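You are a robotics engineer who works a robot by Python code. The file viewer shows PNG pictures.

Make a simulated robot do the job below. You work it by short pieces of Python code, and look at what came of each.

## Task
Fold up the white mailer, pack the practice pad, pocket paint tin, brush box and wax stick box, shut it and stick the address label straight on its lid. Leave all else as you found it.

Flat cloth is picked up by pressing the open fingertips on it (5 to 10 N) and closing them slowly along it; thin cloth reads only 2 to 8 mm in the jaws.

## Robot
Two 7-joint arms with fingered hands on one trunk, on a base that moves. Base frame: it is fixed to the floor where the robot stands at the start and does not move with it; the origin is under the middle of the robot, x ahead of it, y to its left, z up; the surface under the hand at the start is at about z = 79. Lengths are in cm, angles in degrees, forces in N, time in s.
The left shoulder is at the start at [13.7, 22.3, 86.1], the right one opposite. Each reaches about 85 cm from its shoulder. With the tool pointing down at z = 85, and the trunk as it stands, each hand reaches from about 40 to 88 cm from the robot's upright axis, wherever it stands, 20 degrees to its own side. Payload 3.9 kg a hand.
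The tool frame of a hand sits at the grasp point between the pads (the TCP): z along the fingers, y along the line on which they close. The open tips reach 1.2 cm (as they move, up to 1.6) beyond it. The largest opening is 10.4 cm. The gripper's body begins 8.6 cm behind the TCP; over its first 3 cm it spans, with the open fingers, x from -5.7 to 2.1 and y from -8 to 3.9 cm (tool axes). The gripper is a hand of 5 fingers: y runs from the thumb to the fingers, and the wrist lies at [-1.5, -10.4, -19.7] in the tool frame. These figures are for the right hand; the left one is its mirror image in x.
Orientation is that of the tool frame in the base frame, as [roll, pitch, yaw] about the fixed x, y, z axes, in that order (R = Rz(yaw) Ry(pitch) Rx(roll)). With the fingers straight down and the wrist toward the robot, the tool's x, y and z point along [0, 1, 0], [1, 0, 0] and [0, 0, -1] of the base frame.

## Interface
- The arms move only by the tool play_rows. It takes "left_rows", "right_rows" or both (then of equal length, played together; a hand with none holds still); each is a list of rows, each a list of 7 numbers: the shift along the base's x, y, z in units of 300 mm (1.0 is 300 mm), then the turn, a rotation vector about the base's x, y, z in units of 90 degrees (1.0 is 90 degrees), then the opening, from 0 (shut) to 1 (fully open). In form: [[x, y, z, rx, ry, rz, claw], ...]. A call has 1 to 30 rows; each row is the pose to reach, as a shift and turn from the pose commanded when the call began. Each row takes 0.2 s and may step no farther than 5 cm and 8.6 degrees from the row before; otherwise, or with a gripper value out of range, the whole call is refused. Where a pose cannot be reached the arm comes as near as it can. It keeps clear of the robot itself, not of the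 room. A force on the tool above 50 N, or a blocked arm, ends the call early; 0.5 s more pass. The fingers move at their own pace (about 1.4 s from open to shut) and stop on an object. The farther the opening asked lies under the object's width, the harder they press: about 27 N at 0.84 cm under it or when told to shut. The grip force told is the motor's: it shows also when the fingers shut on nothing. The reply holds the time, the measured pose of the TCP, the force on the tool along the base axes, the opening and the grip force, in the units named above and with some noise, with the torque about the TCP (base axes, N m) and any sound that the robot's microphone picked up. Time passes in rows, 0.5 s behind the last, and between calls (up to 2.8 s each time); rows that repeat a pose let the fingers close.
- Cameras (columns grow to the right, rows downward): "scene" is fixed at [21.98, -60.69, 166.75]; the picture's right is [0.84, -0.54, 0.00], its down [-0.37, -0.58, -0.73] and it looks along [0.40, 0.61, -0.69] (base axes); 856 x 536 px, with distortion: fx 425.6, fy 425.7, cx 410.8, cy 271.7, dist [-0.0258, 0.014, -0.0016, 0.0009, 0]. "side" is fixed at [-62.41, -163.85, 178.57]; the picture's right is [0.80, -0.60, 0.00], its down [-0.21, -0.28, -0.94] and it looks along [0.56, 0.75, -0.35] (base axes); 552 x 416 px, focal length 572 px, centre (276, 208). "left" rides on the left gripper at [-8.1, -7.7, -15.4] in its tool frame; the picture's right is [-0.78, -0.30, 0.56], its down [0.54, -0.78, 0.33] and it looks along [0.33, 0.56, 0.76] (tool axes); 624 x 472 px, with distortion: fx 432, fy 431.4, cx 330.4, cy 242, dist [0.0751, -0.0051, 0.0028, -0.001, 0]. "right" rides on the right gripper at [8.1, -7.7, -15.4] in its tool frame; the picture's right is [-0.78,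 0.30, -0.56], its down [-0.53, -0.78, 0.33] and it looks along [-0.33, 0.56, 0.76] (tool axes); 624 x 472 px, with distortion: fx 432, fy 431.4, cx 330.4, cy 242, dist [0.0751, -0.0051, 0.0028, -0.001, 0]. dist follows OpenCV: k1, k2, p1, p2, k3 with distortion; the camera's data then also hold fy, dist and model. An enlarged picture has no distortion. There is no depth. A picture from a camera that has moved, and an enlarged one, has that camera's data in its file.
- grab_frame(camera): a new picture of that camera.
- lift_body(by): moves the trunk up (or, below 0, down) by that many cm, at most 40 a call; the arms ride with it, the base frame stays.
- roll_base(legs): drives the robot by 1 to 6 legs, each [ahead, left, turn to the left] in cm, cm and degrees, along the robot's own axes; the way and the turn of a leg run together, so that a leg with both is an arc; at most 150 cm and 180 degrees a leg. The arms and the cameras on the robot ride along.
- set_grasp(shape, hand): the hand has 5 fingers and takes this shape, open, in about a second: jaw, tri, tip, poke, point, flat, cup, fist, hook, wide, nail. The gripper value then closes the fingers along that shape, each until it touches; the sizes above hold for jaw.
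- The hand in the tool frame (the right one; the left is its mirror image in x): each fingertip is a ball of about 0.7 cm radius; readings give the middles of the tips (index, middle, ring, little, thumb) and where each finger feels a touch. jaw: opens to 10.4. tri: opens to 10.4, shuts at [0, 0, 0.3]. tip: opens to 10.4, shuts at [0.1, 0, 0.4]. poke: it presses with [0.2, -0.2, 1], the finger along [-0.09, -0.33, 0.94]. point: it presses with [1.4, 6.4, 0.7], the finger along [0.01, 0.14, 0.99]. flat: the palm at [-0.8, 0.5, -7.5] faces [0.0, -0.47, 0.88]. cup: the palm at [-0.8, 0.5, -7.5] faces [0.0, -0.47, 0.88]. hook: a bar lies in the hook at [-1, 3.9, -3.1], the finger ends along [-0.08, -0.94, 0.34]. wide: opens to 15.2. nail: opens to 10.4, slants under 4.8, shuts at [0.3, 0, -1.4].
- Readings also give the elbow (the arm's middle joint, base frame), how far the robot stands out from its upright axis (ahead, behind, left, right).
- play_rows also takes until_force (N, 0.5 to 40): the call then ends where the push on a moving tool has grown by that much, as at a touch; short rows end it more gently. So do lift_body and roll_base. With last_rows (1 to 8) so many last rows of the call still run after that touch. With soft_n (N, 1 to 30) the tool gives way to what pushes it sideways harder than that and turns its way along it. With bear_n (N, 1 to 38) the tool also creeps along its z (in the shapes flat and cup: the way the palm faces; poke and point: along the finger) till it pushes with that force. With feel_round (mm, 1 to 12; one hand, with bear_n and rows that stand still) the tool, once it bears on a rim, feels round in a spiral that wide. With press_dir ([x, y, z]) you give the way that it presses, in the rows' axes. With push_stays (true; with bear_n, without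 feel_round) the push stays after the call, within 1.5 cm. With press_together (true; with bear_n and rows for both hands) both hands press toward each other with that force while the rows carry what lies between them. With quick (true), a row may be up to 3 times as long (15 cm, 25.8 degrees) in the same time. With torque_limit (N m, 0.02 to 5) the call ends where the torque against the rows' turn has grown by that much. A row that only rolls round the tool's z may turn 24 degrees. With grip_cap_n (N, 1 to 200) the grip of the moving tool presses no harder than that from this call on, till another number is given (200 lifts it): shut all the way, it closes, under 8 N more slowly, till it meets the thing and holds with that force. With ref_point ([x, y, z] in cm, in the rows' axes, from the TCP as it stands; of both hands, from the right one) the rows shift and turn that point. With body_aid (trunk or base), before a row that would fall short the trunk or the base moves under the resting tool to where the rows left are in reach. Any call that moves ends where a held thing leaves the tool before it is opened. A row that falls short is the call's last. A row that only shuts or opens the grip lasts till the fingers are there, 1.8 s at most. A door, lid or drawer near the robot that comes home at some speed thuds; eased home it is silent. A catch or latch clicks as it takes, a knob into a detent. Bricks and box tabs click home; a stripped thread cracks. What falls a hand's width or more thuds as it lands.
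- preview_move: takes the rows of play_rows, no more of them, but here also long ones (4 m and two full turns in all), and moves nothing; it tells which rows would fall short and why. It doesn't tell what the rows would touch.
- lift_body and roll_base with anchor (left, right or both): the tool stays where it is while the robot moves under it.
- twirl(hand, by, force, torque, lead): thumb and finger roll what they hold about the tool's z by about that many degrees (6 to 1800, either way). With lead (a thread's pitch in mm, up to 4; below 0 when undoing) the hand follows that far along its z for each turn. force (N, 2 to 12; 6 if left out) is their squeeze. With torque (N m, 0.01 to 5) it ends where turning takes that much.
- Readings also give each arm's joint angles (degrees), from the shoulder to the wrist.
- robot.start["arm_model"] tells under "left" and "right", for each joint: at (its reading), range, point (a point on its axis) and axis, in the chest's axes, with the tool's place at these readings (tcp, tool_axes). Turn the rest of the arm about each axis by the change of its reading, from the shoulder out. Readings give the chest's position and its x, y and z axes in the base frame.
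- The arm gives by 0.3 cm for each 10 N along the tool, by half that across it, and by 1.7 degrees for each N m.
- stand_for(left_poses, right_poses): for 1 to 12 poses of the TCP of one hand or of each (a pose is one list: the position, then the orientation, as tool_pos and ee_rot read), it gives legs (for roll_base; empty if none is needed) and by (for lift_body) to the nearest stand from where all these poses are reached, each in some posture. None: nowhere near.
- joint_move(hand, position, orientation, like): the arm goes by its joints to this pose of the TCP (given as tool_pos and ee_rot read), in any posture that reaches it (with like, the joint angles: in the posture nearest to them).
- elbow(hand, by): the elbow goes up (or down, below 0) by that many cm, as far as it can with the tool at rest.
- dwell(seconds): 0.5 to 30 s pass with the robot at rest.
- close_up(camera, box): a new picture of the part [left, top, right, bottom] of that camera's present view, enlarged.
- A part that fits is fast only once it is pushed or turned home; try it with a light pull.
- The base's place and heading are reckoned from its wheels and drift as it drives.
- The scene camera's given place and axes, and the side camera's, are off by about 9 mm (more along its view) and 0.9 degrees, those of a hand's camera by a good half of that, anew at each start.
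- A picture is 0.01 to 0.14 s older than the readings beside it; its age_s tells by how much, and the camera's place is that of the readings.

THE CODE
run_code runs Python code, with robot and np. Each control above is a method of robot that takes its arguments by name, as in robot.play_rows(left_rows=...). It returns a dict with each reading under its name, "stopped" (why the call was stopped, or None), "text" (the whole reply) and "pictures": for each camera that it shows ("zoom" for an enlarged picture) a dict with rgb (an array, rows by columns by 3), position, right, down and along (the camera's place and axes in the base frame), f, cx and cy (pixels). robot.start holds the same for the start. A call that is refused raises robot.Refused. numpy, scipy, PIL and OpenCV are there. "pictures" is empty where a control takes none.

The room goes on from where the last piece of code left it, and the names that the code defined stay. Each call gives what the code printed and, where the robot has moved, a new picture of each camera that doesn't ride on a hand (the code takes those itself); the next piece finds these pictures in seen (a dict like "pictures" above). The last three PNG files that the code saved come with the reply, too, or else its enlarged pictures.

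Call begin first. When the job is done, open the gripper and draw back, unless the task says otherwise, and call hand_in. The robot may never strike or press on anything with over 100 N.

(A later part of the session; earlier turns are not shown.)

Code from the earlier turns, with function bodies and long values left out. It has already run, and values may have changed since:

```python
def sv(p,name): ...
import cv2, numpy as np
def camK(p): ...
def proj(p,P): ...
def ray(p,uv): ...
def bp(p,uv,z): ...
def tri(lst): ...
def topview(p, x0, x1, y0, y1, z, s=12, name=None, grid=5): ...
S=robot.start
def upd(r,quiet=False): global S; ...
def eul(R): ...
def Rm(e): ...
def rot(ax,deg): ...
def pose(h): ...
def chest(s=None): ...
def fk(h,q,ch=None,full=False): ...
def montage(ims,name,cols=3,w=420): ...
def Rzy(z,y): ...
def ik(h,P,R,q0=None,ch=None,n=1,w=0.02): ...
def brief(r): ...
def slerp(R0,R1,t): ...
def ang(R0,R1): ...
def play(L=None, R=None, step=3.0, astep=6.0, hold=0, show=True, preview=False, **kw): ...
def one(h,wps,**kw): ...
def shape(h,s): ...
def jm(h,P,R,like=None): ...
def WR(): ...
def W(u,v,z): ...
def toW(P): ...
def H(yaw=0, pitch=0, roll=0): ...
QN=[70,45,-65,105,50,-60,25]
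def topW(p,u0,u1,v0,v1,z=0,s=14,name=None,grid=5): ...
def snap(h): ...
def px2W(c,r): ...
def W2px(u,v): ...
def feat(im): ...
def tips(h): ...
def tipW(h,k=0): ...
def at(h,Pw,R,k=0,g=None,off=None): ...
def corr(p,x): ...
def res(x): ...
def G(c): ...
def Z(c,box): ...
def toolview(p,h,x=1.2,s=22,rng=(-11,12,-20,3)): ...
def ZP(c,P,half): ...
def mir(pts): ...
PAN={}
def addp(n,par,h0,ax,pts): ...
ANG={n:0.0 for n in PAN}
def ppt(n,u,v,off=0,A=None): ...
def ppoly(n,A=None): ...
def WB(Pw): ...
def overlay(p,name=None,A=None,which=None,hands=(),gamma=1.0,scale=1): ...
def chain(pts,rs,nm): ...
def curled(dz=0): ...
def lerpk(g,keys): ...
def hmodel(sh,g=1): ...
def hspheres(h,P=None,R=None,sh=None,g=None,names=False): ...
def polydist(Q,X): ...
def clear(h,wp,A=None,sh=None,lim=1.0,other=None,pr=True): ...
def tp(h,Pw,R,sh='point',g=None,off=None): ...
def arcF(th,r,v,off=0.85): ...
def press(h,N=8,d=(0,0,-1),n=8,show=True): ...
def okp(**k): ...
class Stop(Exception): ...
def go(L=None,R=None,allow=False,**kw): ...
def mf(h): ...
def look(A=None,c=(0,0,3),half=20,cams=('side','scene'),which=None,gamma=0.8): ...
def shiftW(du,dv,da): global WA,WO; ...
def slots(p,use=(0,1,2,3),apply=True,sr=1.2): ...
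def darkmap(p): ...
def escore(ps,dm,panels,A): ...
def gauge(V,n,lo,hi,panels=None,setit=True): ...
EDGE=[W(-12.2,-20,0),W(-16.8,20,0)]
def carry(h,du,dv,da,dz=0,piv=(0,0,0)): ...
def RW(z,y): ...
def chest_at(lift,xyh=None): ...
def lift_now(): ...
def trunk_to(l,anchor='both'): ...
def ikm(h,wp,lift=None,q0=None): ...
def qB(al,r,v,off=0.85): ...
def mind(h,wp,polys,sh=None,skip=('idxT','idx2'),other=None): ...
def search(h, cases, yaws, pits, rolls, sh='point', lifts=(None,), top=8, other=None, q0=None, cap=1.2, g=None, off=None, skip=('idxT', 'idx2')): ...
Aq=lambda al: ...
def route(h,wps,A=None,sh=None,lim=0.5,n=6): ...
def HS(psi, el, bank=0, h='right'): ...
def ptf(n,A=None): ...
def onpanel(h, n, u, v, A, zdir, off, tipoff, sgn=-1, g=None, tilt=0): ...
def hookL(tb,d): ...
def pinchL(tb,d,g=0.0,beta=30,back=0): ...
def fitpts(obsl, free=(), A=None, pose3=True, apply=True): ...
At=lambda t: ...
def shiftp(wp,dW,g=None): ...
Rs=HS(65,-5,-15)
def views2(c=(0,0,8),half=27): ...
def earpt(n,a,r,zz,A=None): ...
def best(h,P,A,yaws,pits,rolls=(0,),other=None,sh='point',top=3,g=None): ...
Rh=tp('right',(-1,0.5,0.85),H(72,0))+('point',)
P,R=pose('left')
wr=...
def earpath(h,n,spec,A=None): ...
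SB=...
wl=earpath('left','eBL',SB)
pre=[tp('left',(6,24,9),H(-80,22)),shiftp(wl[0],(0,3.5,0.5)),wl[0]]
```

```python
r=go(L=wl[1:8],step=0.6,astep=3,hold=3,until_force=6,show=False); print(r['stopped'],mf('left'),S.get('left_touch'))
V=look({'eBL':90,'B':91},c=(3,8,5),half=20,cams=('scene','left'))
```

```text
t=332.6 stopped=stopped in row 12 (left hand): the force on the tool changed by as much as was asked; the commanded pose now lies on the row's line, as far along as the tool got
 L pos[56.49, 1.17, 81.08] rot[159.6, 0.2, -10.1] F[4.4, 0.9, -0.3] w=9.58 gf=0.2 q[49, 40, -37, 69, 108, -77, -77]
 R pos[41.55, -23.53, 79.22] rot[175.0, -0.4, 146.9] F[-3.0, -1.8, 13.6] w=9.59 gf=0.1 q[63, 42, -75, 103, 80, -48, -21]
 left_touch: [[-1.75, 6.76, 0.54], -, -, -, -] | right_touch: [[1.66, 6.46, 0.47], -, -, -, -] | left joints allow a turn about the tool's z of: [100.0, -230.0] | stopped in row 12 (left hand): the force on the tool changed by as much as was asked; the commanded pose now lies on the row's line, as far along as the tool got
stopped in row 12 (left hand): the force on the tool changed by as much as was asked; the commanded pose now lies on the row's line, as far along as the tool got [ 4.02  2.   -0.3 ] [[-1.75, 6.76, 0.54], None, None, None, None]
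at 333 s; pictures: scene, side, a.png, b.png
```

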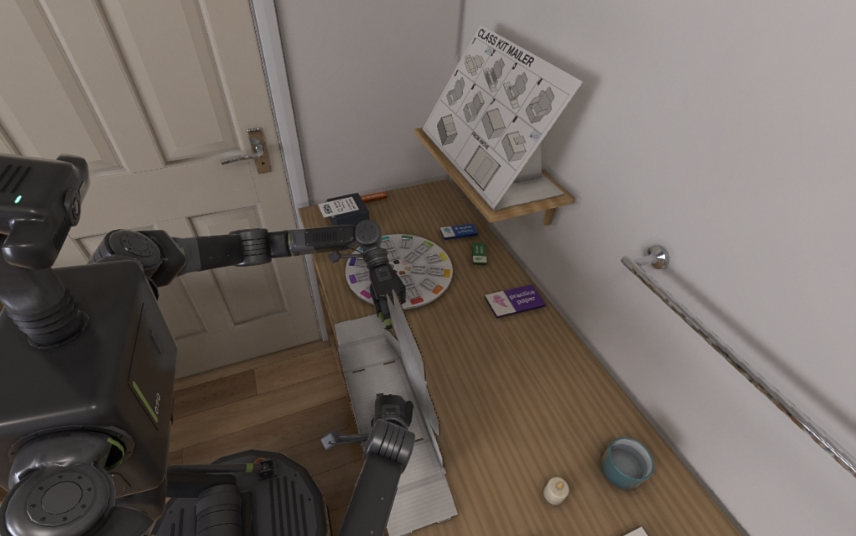

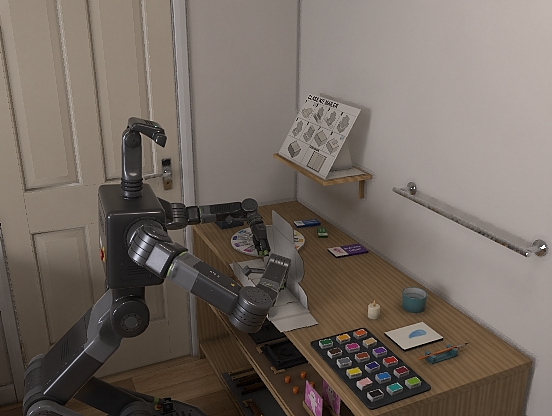

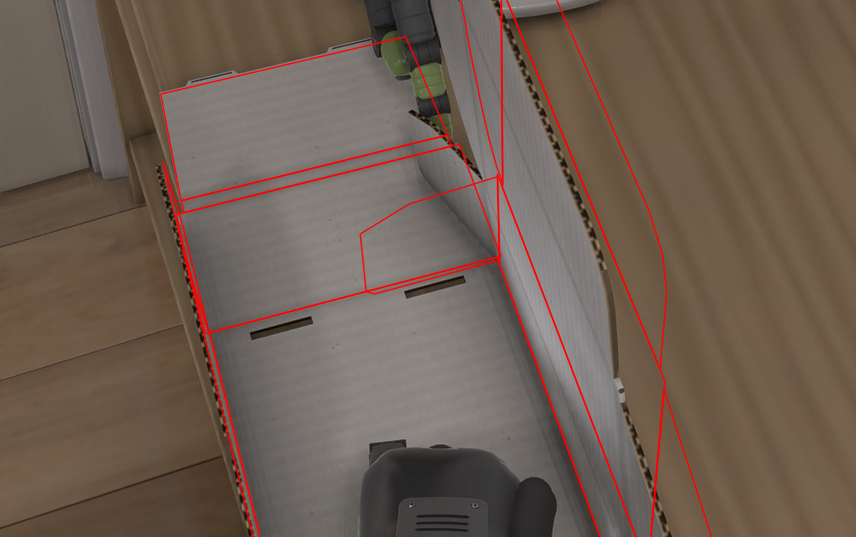

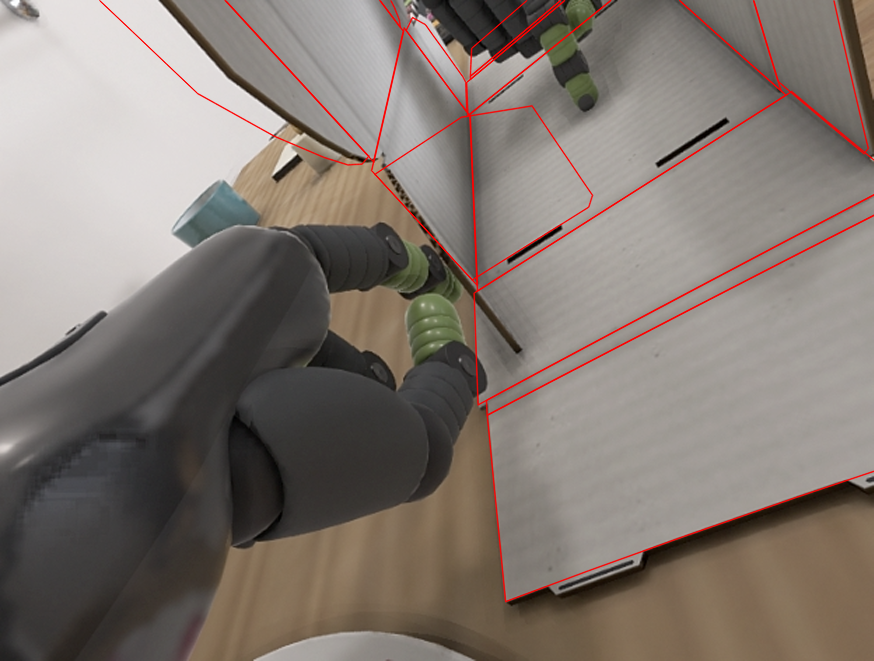

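```python
SB=[(0,6.0,2.0,-88,20,{'B':90}),(12,5.9,1.6,-88,18,{'B':92}),(30,5.7,1.5,-86,18,{'B':92}),(45,5.6,1.5,-84,18,{'B':92}),(60,5.5,1.6,-82,18,{'B':92}),(75,5.4,2.2,-76,18,{'B':92}),(90,5.2,3.8,-70,18,{'B':91}),(103,5.1,4.9,-62,16,{'B':90}),(115,5.0,5.2,-55,15,{'B':89}),(125,5.0,5.3,-50,13,{'B':88}),(132,5.0,5.3,-46,12,{'B':87})]
wl=earpath('left','eBL',SB)
for w,s_ in zip(wl,SB): clear('left',w,{'eBL':max(0,s_[0]),**s_[5]},lim=0.5)
go(L=[earpath('left','eBL',[(0,6,4,-88,22,{'B':90})])[0],wl[0]],step=0.7,show=False)
for k in range(1,6):
    r=go(L=wl[k],step=0.5,astep=3,hold=3,until_force=5,show=False); print(SB[k][0],r['stopped'],mf('left'),S.get('left_touch'))
    if r['stopped']: break
V=look({'eBL':75,'B':92},c=(3,8,5),half=20,cams=('scene','left'))
```

```text
[('eBL', 'idx2', 0.0)]
[('eBL', 'idxT', 0.0)]
[('eBL', 'idxT', 0.0)]
[('eBL', 'idxT', 0.0)]
[('eBL', 'idxT', 0.0)]
[('eBL', 'idxT', 0.0)]
[('eBL', 'idxT', 0.0)]
[('eBL', 'idxT', 0.0)]
[('eBL', 'idxT', 0.0)]
[('eBL', 'idxT', 0.0)]
[('eBL', 'idxT', 0.0)]
12 None [0.49 0.02 0.66] [[-1.98, 6.41, 0.16], None, None, None, None]
30 None [ 1.41  0.97 -0.19] [[-1.94, 6.8, 0.43], None, None, None, None]
45 None [1.28 0.75 0.22] [[-1.89, 6.63, 0.65], None, None, None, None]
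60 None [ 0.71  0.9  -0.64] [[-1.78, 6.84, 0.49], None, None, None, None]
75 None [ 0.13  0.74 -0.46] [[-1.77, 6.85, 0.53], None, None, None, None]
at 344 s; pictures: scene, side, a.png, b.png
```

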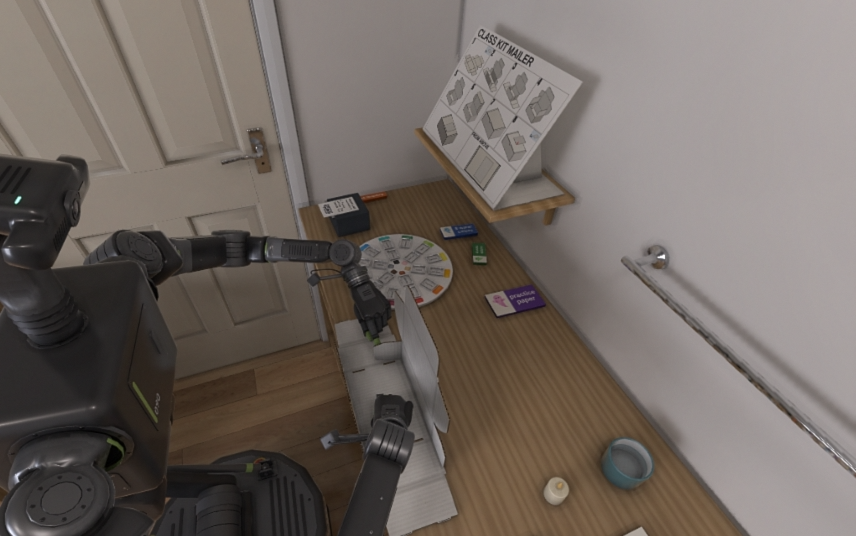

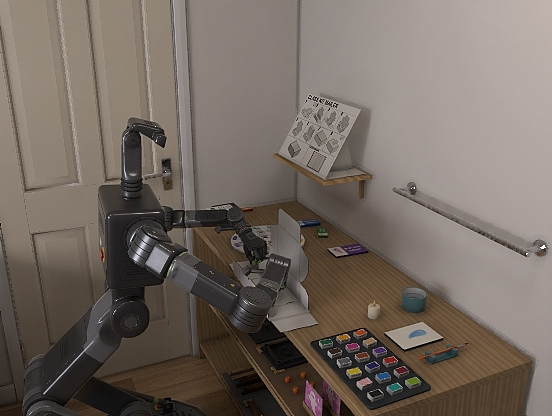

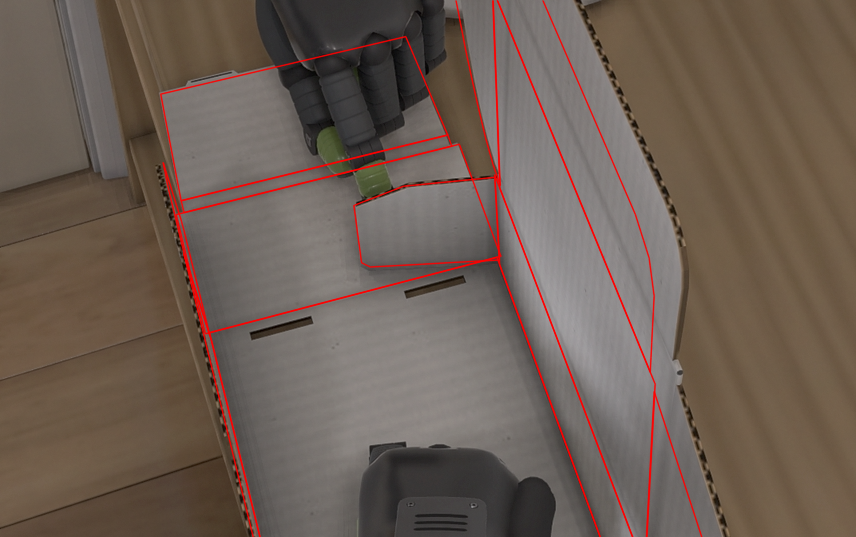

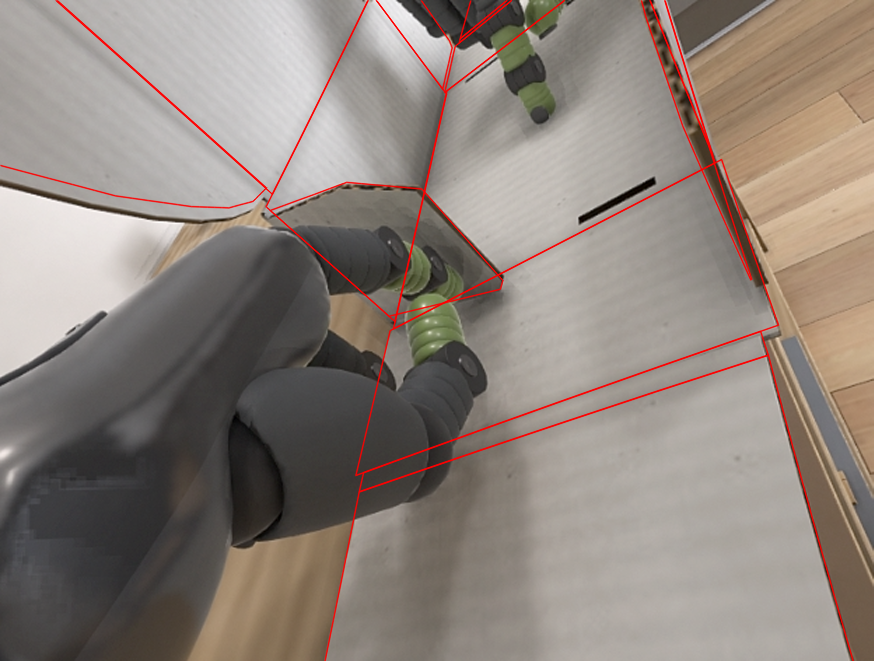

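```python
SB2=[(90,5.3,2.6,-70,18,{'B':91}),(103,5.2,3,-62,17,{'B':90}),(115,5.2,3,-55,16,{'B':89}),(122,5.2,3,-51,15,{'B':88}),(128,5.2,3,-48,15,{'B':87})]
wl=earpath('left','eBL',SB2)
for w,s_ in zip(wl,SB2): clear('left',w,{'eBL':max(0,s_[0]),**s_[5]},lim=0.5)
r=go(L=wl,step=0.5,astep=3,hold=3,until_force=5,show=False); print(r['stopped'],mf('left'))
V={'scene':ZP('scene',W(3,8,5),20),'left':G('left')}
def gauge2(V,n1,r1,n2,r2,panels):
    ps=list(V.values()); dm=[darkmap(p) for p in ps]
    o=max((escore(ps,dm,panels,{n1:a,n2:b}).sum(),a,b) for a in np.arange(*r1,1.) for b in np.arange(*r2,1.))
    ANG[n1],ANG[n2]=float(o[1]),float(o[2]); print(n1,o[1],n2,o[2],escore(ps,dm,panels,{}))
gauge2(V,'eBL',(110,140),'B',(80,98),['eBL'])
overlay(V['scene'],'c.png',which=['eBL','B','base'])
back=earpath('left','eBL',[(110,5.2,3,-55,16,{'B':89}),(90,5.3,3,-62,17,{'B':90}),(65,5.5,3,-62,17,{'B':90})])
go(L=back,step=0.6,hold=3,show=False)
V={'scene':ZP('scene',W(3,8,5),20),'left':G('left')}
gauge2(V,'eBL',(70,110),'B',(80,98),['eBL'])
overlay(V['scene'],'a.png',which=['eBL','B','base']); overlay(V['left'],'b.png',which=['eBL','B','base'],scale=1.4)
```

```text
[('eBL', 'idxT', 0.0)]
[('eBL', 'idxT', 0.0)]
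[('eBL', 'idxT', 0.0)]
[('eBL', 'idxT', 0.0)]
[('eBL', 'idxT', 0.0)]
None [-0.31  0.87  0.12]
eBL 131.0 B 88.0 [26.86 16.34]
eBL 90.0 B 88.0 [26.   23.85]
at 352 s; pictures: scene, side, c.png, a.png, b.png
```

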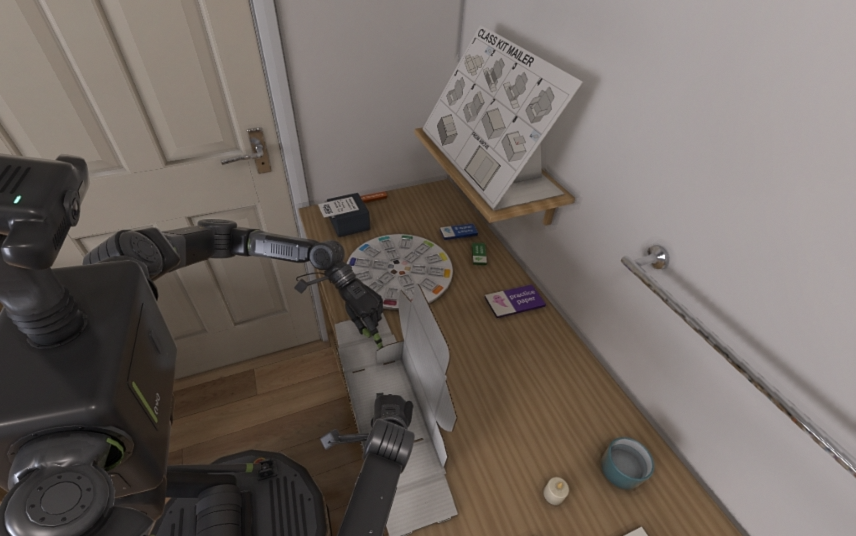

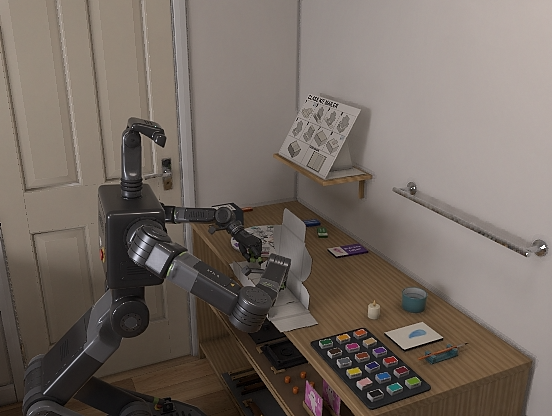

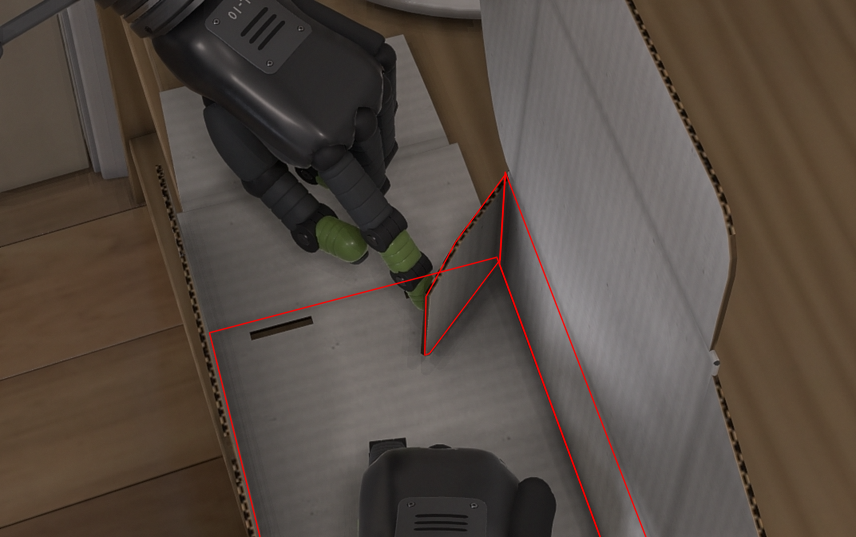

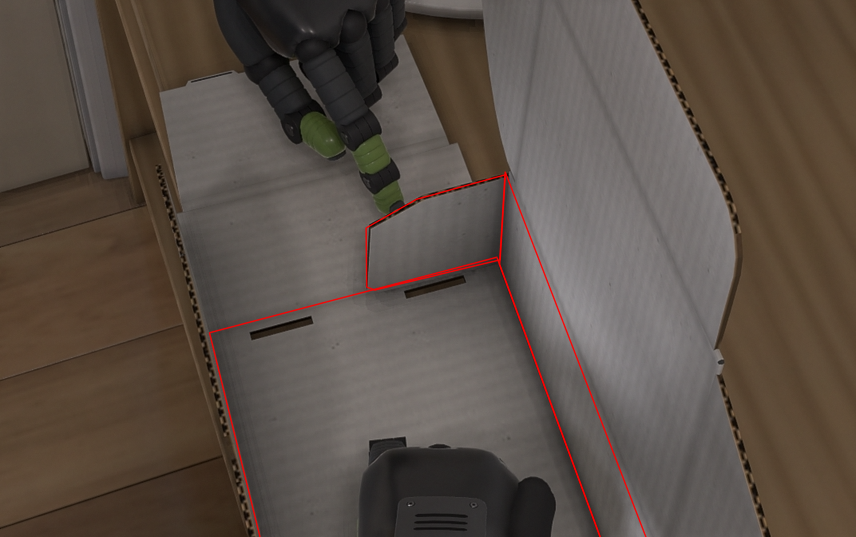

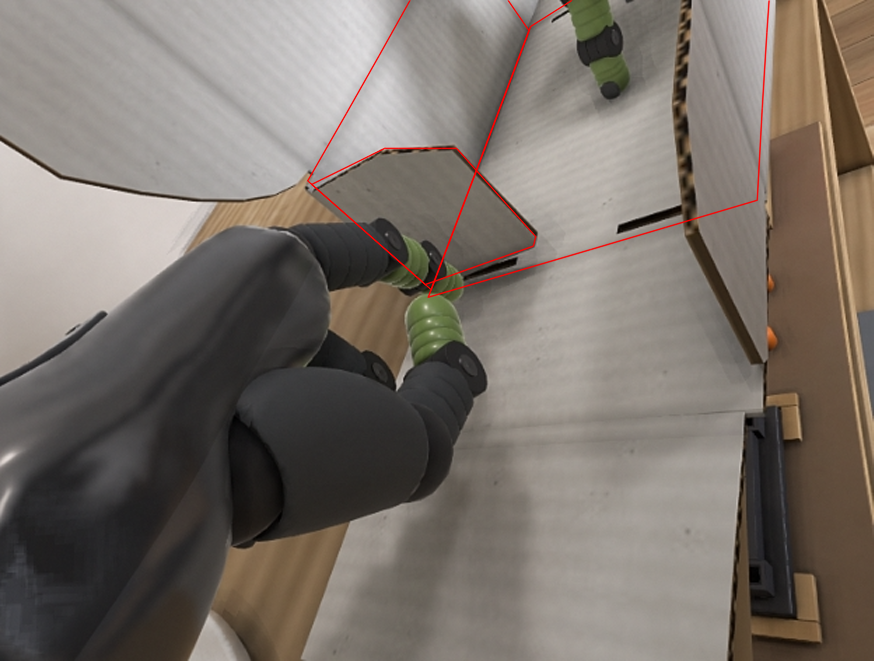

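```python
SF=[(-18,6.0,1.7,-55,15,{}),(0,5.9,1.7,-55,15,{}),(15,5.8,1.5,-57,15,{'F':89}),(30,5.7,1.5,-60,15,{'F':90}),(45,5.6,1.5,-65,15,{'F':91}),(60,5.5,1.6,-70,15,{'F':91}),(75,5.4,2.2,-75,15,{'F':91}),(90,5.2,3.2,-80,15,{'F':90}),(103,5.1,4.2,-84,14,{'F':89}),(115,5.0,4.8,-88,13,{'F':88}),(123,5.0,5.0,-90,12,{'F':87}),(130,5.0,5.0,-90,12,{'F':86})]
wl=earpath('left','eFL',SF)
for w,s_ in zip(wl,SF): clear('left',w,{'eFL':max(0,s_[0]),**s_[5]},lim=0.6)
pre=[tp('left',(0,19,4),H(-62,17)),tp('left',(-2,22,5),H(-60,15)),tp('left',(-9.5,21,4),H(-57,15)),shiftp(wl[0],(0,2,0.3)),wl[0]]
bad=route('left',pre); print(okp(L=pre+wl))
assert not bad
go(L=pre,show=False)
r=go(L=wl[1:],step=0.5,astep=3,hold=3,until_force=4,show=False); print(r['stopped'],mf('left'))
V={'scene':ZP('scene',W(-3,8,5),20),'left':G('left')}
gauge2(V,'eFL',(110,140),'F',(78,98),['eFL','F'])
overlay(V['scene'],'c.png',which=['eFL','F','base'])
if not r['stopped']:
    back=earpath('left','eFL',[(110,5.2,4.6,-86,14,{'F':89}),(90,5.3,4,-80,15,{'F':89}),(60,5.8,4,-75,15,{'F':89})])
    go(L=back,step=0.6,hold=3,show=False)
    V={'scene':ZP('scene',W(0,8,5),20),'left':G('left')}
    gauge2(V,'eFL',(70,110),'F',(78,98),['eFL','F'])
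    overlay(V['scene'],'a.png',which=['eFL','F','base','eBL']); overlay(V['left'],'b.png',which=['eFL','F','base','eBL'],scale=1.4)
```

```text
[]
[('eFL', 'idxT', 0.0)]
[('eFL', 'idxT', 0.0)]
[('eFL', 'idxT', 0.0)]
[('eFL', 'idxT', 0.0)]
[('eFL', 'idxT', 0.0)]
[('eFL', 'idxT', 0.0)]
[('eFL', 'idxT', 0.0)]
[('eFL', 'idxT', 0.0)]
[('eFL', 'idxT', 0.0)]
[('eFL', 'idxT', 0.0)]
[('eFL', 'idxT', 0.0)]
True
None [0.82 0.43 0.32]
eFL 125.0 F 79.0 [20.6  19.96]
eFL 86.0 F 81.0 [17.88 10.78]
at 367 s; pictures: scene, side, c.png, a.png, b.png
```

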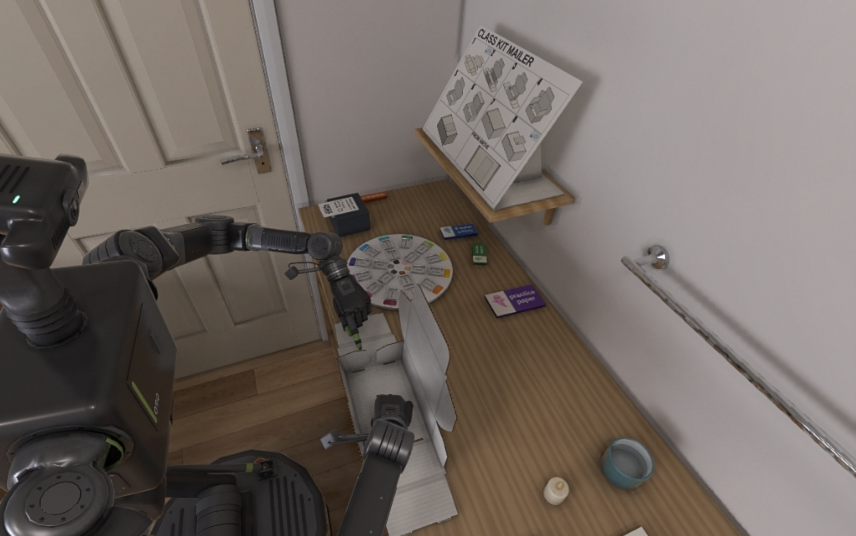

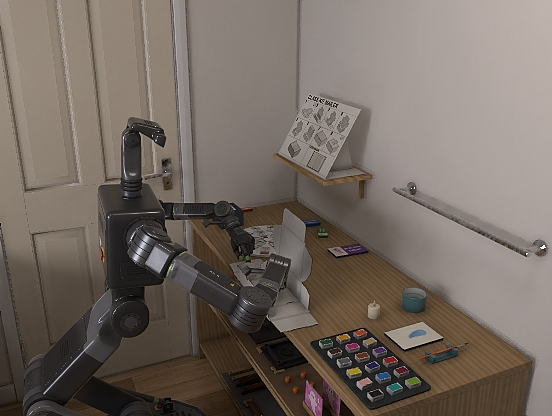

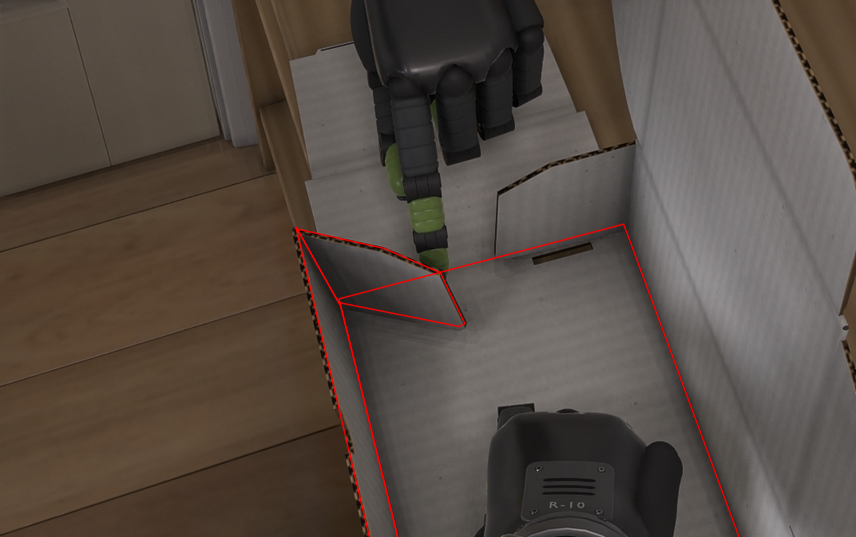

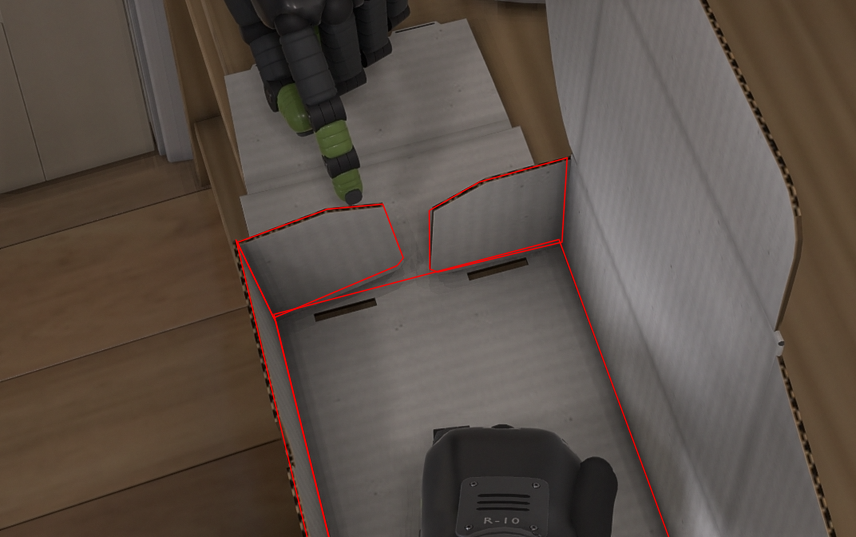

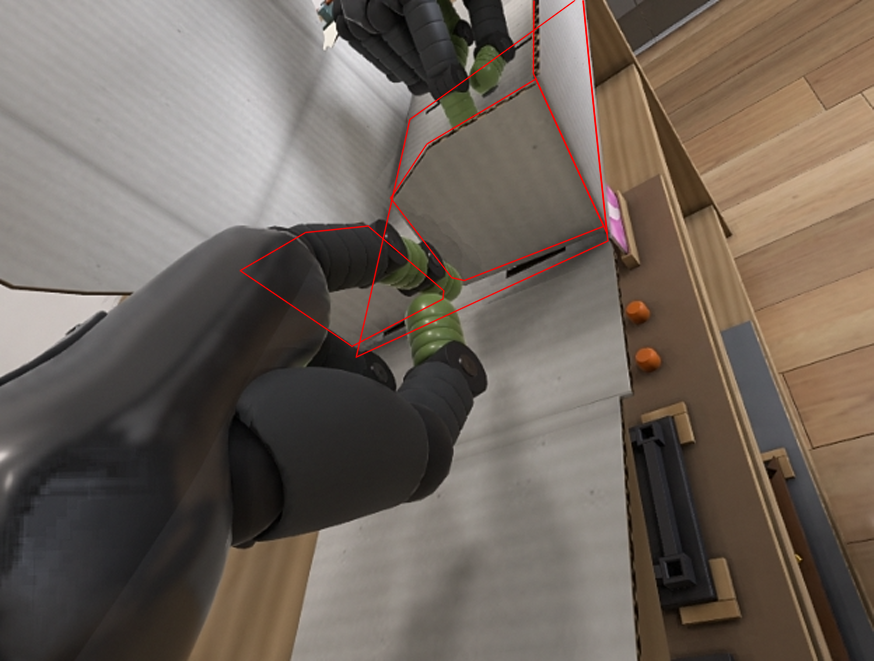

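```python
wl=earpath('left','eFL',[(90,5.2,3.5,-80,15,{'F':81}),(110,5.1,4,-86,14,{'F':80}),(122,5.0,4.2,-90,13,{'F':79}),(131.5,5.0,4.2,-90,12,{'F':79})])
clear('left',wl[-1],{'eFL':131.5,'F':79})
r=go(L=wl,step=0.5,astep=3,hold=3,until_force=4,show=False)
back=earpath('left','eFL',[(110,5.2,4.2,-86,14,{}),(90,5.3,4,-80,15,{}),(60,5.8,4,-75,15,{})])
go(L=back,step=0.6,hold=3,show=False)
V={'scene':ZP('scene',W(0,8,5),20),'left':G('left')}
gauge2(V,'eFL',(70,110),'F',(75,98),['eFL','F'])
# swap: left goes over the ears to the floor, right comes out
wr=[tp('right',(-1,0.3,4),H(72,3)),tp('right',(-1,-2,14),H(72,8)),tp('right',(0,-20,13),H(72,12))]
route('right',wr[1:]) if False else None
go(R=wr,step=2,show=False)
wl=[tp('left',(-1.5,15,13),H(-72,8)),tp('left',(-1,-0.8,13),H(-72,3)),tp('left',(-1,-0.8,1.3),H(-72,3))]
route('left',wl)
```

```text
[('eFL', 'idxT', 0.0)]
eFL 93.0 F 80.0 [19.78 13.67]
  near (2, 1.0, [('base', 'idxT', 0.4)])
at 379 s; pictures: scene, side, 423_zoom.png
```

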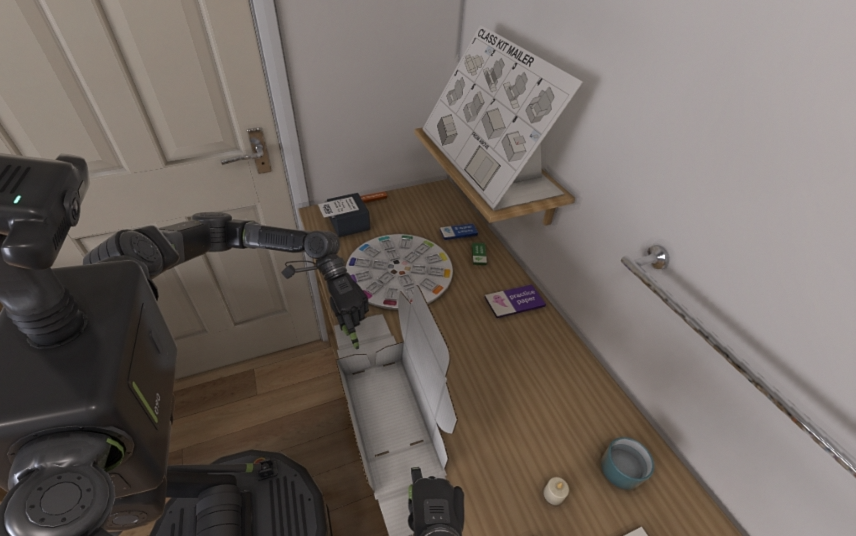

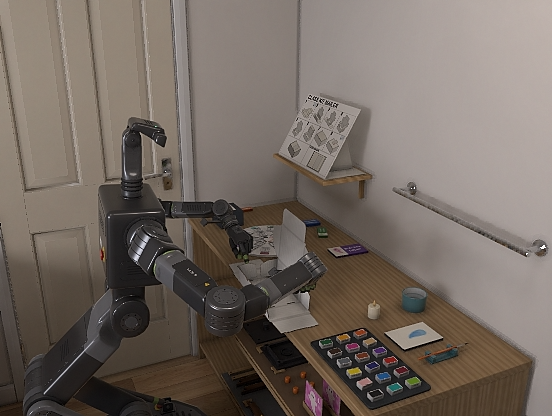

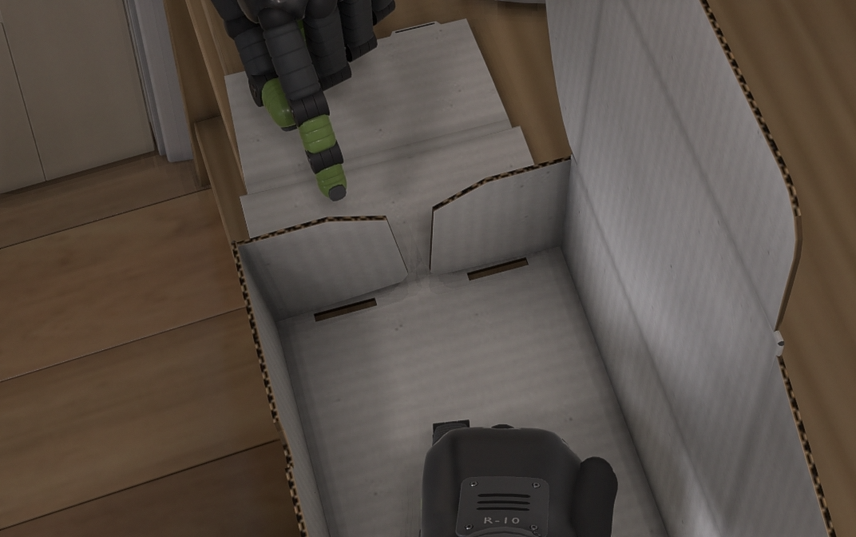

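```python
go(L=wl,show=False); press('left',14,n=9,show=False); print(tipW('left'))
slots(ZP('scene',W(0,0,3),22))
SB=[(-12,6.0,1.8,-88,19,{}),(0,5.9,1.7,-88,19,{}),(15,5.8,1.6,-88,18,{'B':91}),(30,5.7,1.5,-86,18,{'B':92}),(45,5.6,1.5,-84,18,{'B':92}),(60,5.5,1.6,-82,18,{'B':92}),(75,5.4,2.2,-76,18,{'B':92}),(90,5.3,2.6,-70,18,{'B':91}),(103,5.2,3,-62,17,{'B':90}),(115,5.2,3,-55,16,{'B':89}),(123,5.2,3,-51,15,{'B':88}),(130,5.2,3,-48,15,{'B':87})]
wr=earpath('right','eBR',SB)
for w,s_ in zip(wr,SB): clear('right',w,{'eBR':max(0,s_[0]),**s_[5]},lim=0.6)
pre=[tp('right',(3,-24,10),H(80,15)),tp('right',(9,-21,7),H(85,19)),shiftp(wr[0],(0,-2,1)),wr[0]]
bad=route('right',pre); print(okp(R=pre+wr))
assert not bad
go(R=pre,show=False)
r=go(R=wr[1:],step=0.5,astep=3,hold=3,until_force=4,show=False); print(r['stopped'],mf('right'))
V={'scene':ZP('scene',W(3,-8,5),20),'right':G('right'),'left':G('left')}
gauge2(V,'eBR',(110,140),'B',(80,98),['eBR'])
overlay(V['left'],'c.png',which=['eBR','B','base'])
if not r['stopped']:
    go(R=earpath('right','eBR',[(110,5.2,3,-55,16,{'B':89}),(90,5.3,3,-62,17,{'B':90}),(65,5.5,3,-62,17,{'B':90})]),step=0.6,hold=3,show=False)
    V={'scene':ZP('scene',W(3,-8,5),20),'right':G('right'),'left':G('left')}
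    gauge2(V,'eBR',(70,110),'B',(80,98),['eBR'])
    overlay(V['scene'],'a.png',which=['eBR','B','base']); overlay(V['right'],'b.png',which=['eBR','B','base'],scale=1.4)
```

```text
[-0.91 -0.82  0.69]
0 0.32 [0.4 1. ]; 1 0.58 [-0.55 -0.4 ]; 2 0.94 [-0.05 -0.35]; 3 0.6 [ 0.  -0.4]; []
[('eBR', 'idx2', -0.1)]
[('eBR', 'idxT', 0.0)]
[('eBR', 'idxT', 0.0)]
[('eBR', 'idxT', 0.0), ('oR', 'idxT', 0.6)]
[('eBR', 'idxT', 0.0)]
[('eBR', 'idxT', 0.0)]
[('eBR', 'idxT', 0.0)]
[('eBR', 'idxT', 0.0)]
[('eBR', 'idxT', 0.0)]
[('eBR', 'idxT', 0.0)]
[('eBR', 'idxT', 0.0)]
True
None [-0.29 -0.79  0.46]
eBR 132.0 B 88.0 [20.01 11.32 23.9 ]
eBR 89.0 B 87.0 [25.96 34.29 15.52]
at 401 s; pictures: scene, side, c.png, a.png, b.png
```

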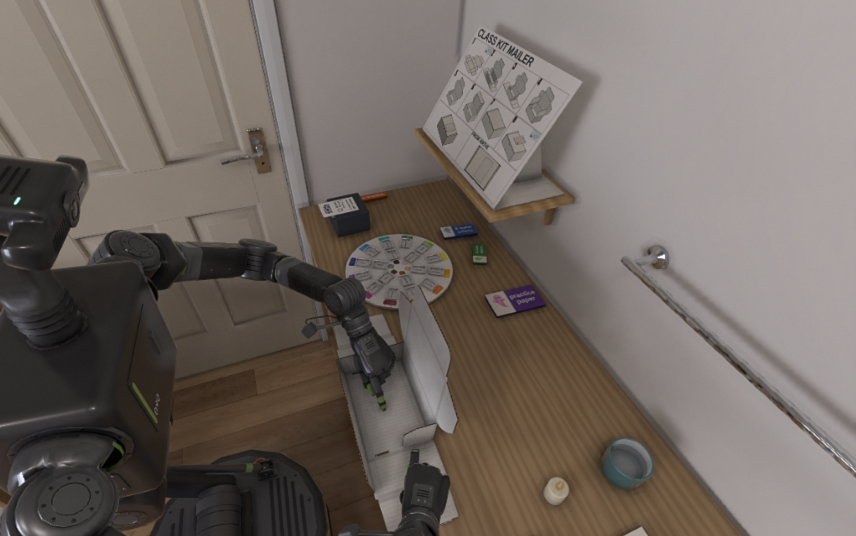

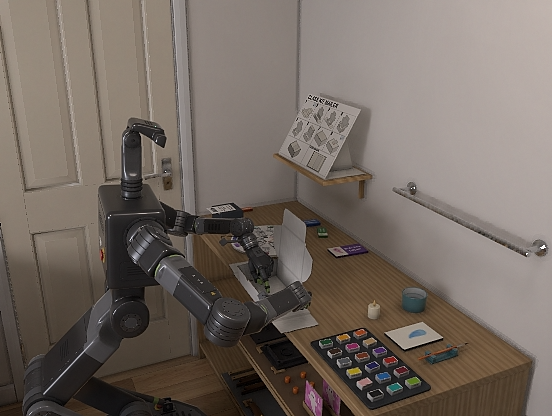

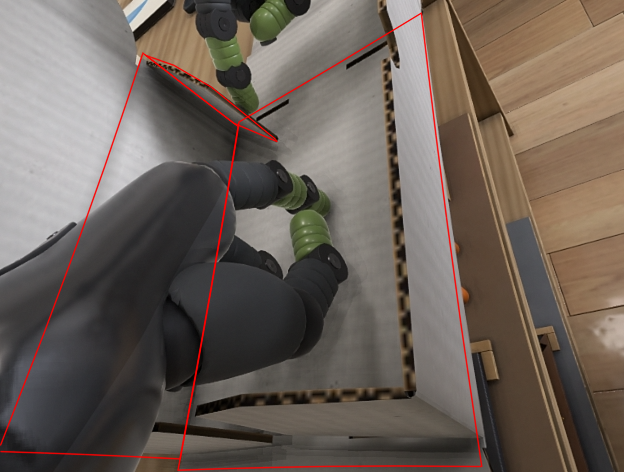

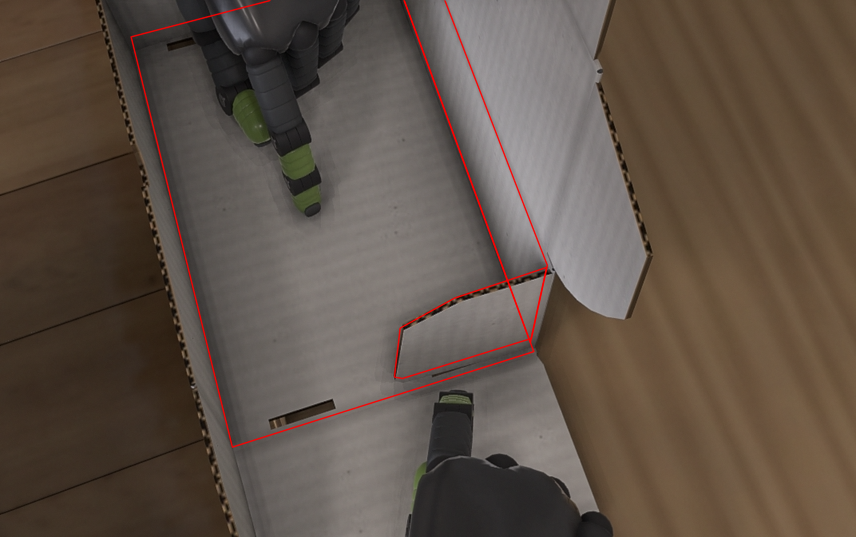

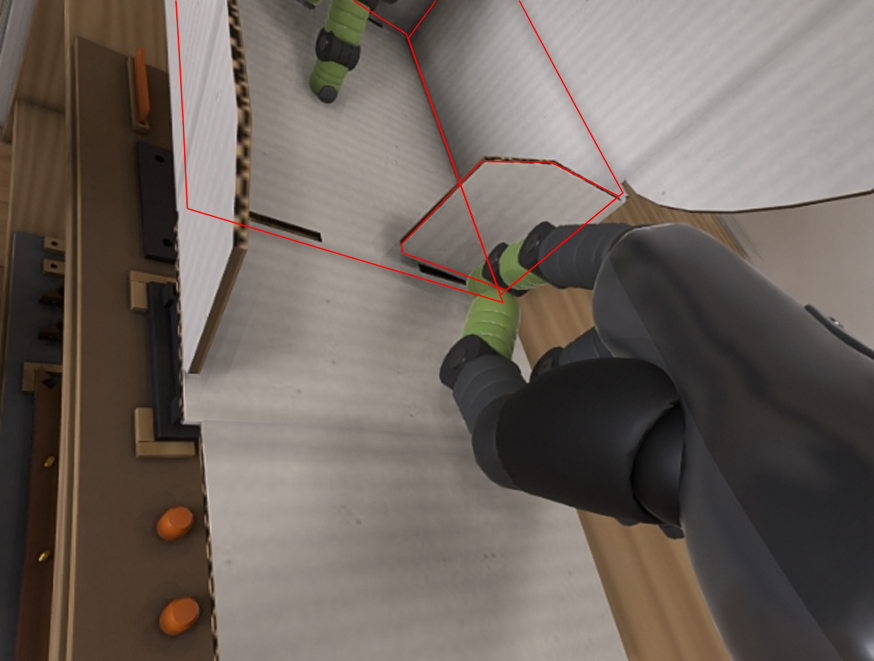

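```python
shiftW(-0.03,-0.37,0); gauge2(V,'eBR',(70,110),'B',(80,98),['eBR'])
SF=[(-18,6.0,1.7,-55,15,{}),(0,5.9,1.7,-55,15,{}),(15,5.8,1.5,-57,15,{'F':87}),(30,5.7,1.5,-60,15,{'F':89}),(45,5.6,1.5,-65,15,{'F':90}),(60,5.5,1.6,-70,15,{'F':90}),(75,5.4,2.2,-75,15,{'F':89}),(90,5.2,3.0,-80,15,{'F':87}),(103,5.1,3.6,-84,14,{'F':84}),(115,5.0,4.0,-88,13,{'F':82}),(123,5.0,4.2,-90,12,{'F':80}),(131,5.0,4.2,-90,12,{'F':79})]
wr=earpath('right','eFR',SF)
for w,s_ in zip(wr,SF): clear('right',w,{'eFR':max(0,s_[0]),**s_[5]},lim=0.0)
pre=[tp('right',(0,-19,4),H(62,17)),tp('right',(-2,-22,5),H(60,15)),tp('right',(-9.5,-21,4),H(57,15)),shiftp(wr[0],(0,-2,0.3)),wr[0]]
bad=route('right',pre); print(okp(R=pre+wr))
assert not bad
go(R=pre,show=False)
r=go(R=wr[1:],step=0.5,astep=3,hold=3,until_force=4,show=False); print(r['stopped'],mf('right'))
V={'scene':ZP('scene',W(-3,-8,5),20),'right':G('right'),'left':G('left')}
gauge2(V,'eFR',(110,140),'F',(75,98),['eFR','F'])
if not r['stopped']:
    go(R=earpath('right','eFR',[(110,5.2,4.2,-86,14,{}),(90,5.3,4,-80,15,{}),(60,5.8,4,-75,15,{})]),step=0.6,hold=3,show=False)
    V={'scene':ZP('scene',W(0,-5,5),20),'right':G('right'),'left':G('left')}
    gauge2(V,'eFR',(70,110),'F',(75,98),['eFR','F'])
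    overlay(V['scene'],'a.png',which=['eFR','F','base','eBR']); overlay(V['right'],'b.png',which=['eFR','F','base','eBR'],scale=1.4)
```

```text
eBR 93.0 B 86.0 [28.73 37.47 16.45]
[]
[]
[]
[]
[]
[]
[]
[]
[]
[]
[]
[]
True
None [ 0.66 -0.86 -0.16]
eFR 130.0 F 76.0 [13.19 18.91 14.05]
eFR 89.0 F 79.0 [23.29  9.7  15.66]
at 416 s; pictures: scene, side, a.png, b.png
```

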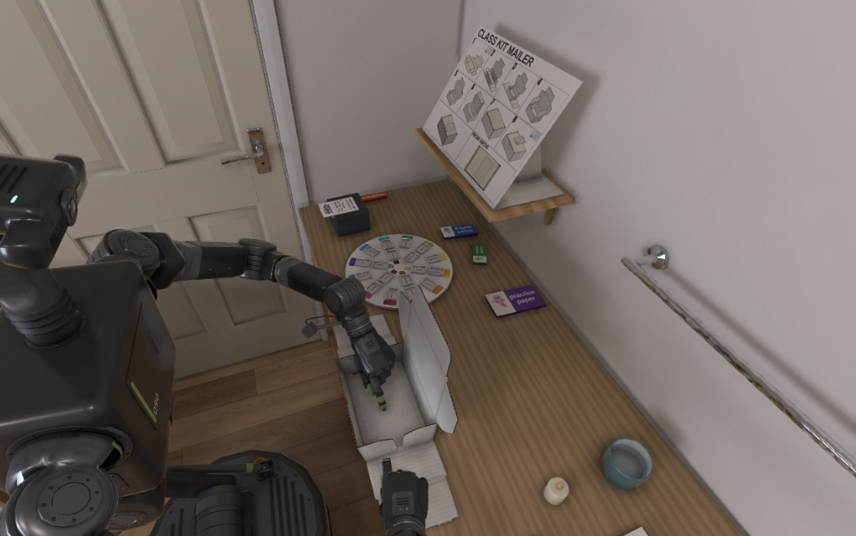

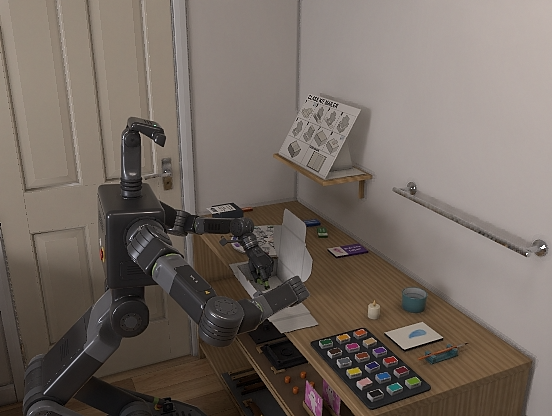

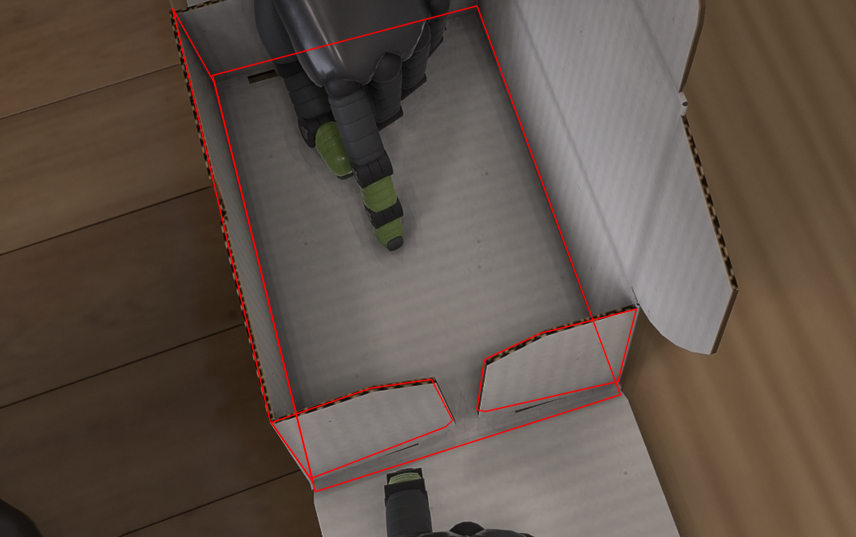

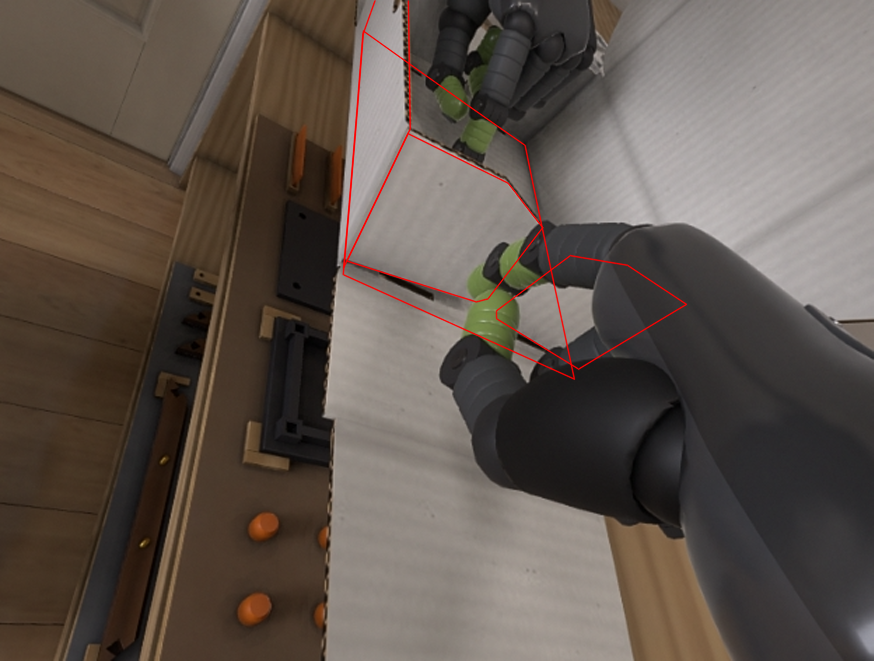

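```python
print([toW(e) for e in EDGE])
Rq=HS(70,10,-15)
wr=[tp('right',(-4,-19,6),H(70,15)),tp('right',(-11.5,-17,8),H(65,25)),tp('right',(-11,-9,6.5),HS(70,-25,-55)),tp('right',(-10.5,-7,5.6),HS(65,-10,-30))]
bad=route('right',wr); assert not bad
go(R=wr,show=False)
go(R=tp('right',arcF(88.5,5.5,-7),HS(65,-10,-30)),step=0.3,hold=2,show=False)
go(R=tp('right',(-10.5,-9,5),HS(65,-10,-30)),step=0.8,hold=1,show=False)
V={'scene':ZP('scene',W(0,-5,5),22),'left':G('left'),'side':ZP('side',W(0,0,5),18)}
gauge(V,'F',75,98,['F','eFR']); gauge(V,'eFR',80,100); gauge(V,'eBR',80,100)
def sidept(sg,ph,r,u,off=0.83): return ppt('o'+('L' if sg>0 else 'R'),u,sg*(11+r),-off,{'o'+('L' if sg>0 else 'R'):ph})
SP=[(0,5.8,-6.1),(12,5.8,-6.0),(25,5.8,-5.6),(40,5.8,-5.2),(55,5.8,-5),(70,5.8,-5),(82,5.8,-5),(90,5.8,-5)]
for ph,r_,u in SP: clear('right',tp('right',sidept(-1,ph,r_,u),Rq),{'oR':ph},lim=0.8)
overlay(V['side'],'a.png',scale=1.6,gamma=.8)
```

```text
[array([ -4.28, -22.77,   0.  ]), array([-6.89, 17.41,  0.  ])]
F -> 89.5 {'scene': (90.0, 25.1), 'left': (89.0, 14.8), 'side': (90.0, 20.9)}
eFR -> 89.0 {'scene': (89.0, 24.2), 'left': (100.0, 2.1), 'side': (85.0, 14.1)}
eBR -> 92.5 {'scene': (92.5, 28.1), 'left': (94.5, 18.1), 'side': (90.0, 24.6)}
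[('oR', 'idxT', 0.0), ('sR', 'idx2', 0.4), ('iR', 'idx2', 0.6), ('table', 'idxT', 0.7)]
[('oR', 'idxT', 0.0), ('sR', 'idx2', 0.5), ('table', 'idxT', 0.7)]
[('oR', 'idxT', 0.0), ('sR', 'idx2', 0.7)]
[('oR', 'idxT', 0.0), ('sR', 'idxT', 0.8)]
[('oR', 'idxT', 0.0), ('sR', 'idxT', 0.8)]
[('oR', 'idxT', 0.0), ('sR', 'idxT', 0.8)]
[('oR', 'idxT', 0.0), ('sR', 'idxT', 0.8)]
[('eFR', 'idxT', 0.4), ('oR', 'idxT', 0.0), ('sR', 'idxT', 0.8)]
at 425 s; pictures: scene, side, a.png
```

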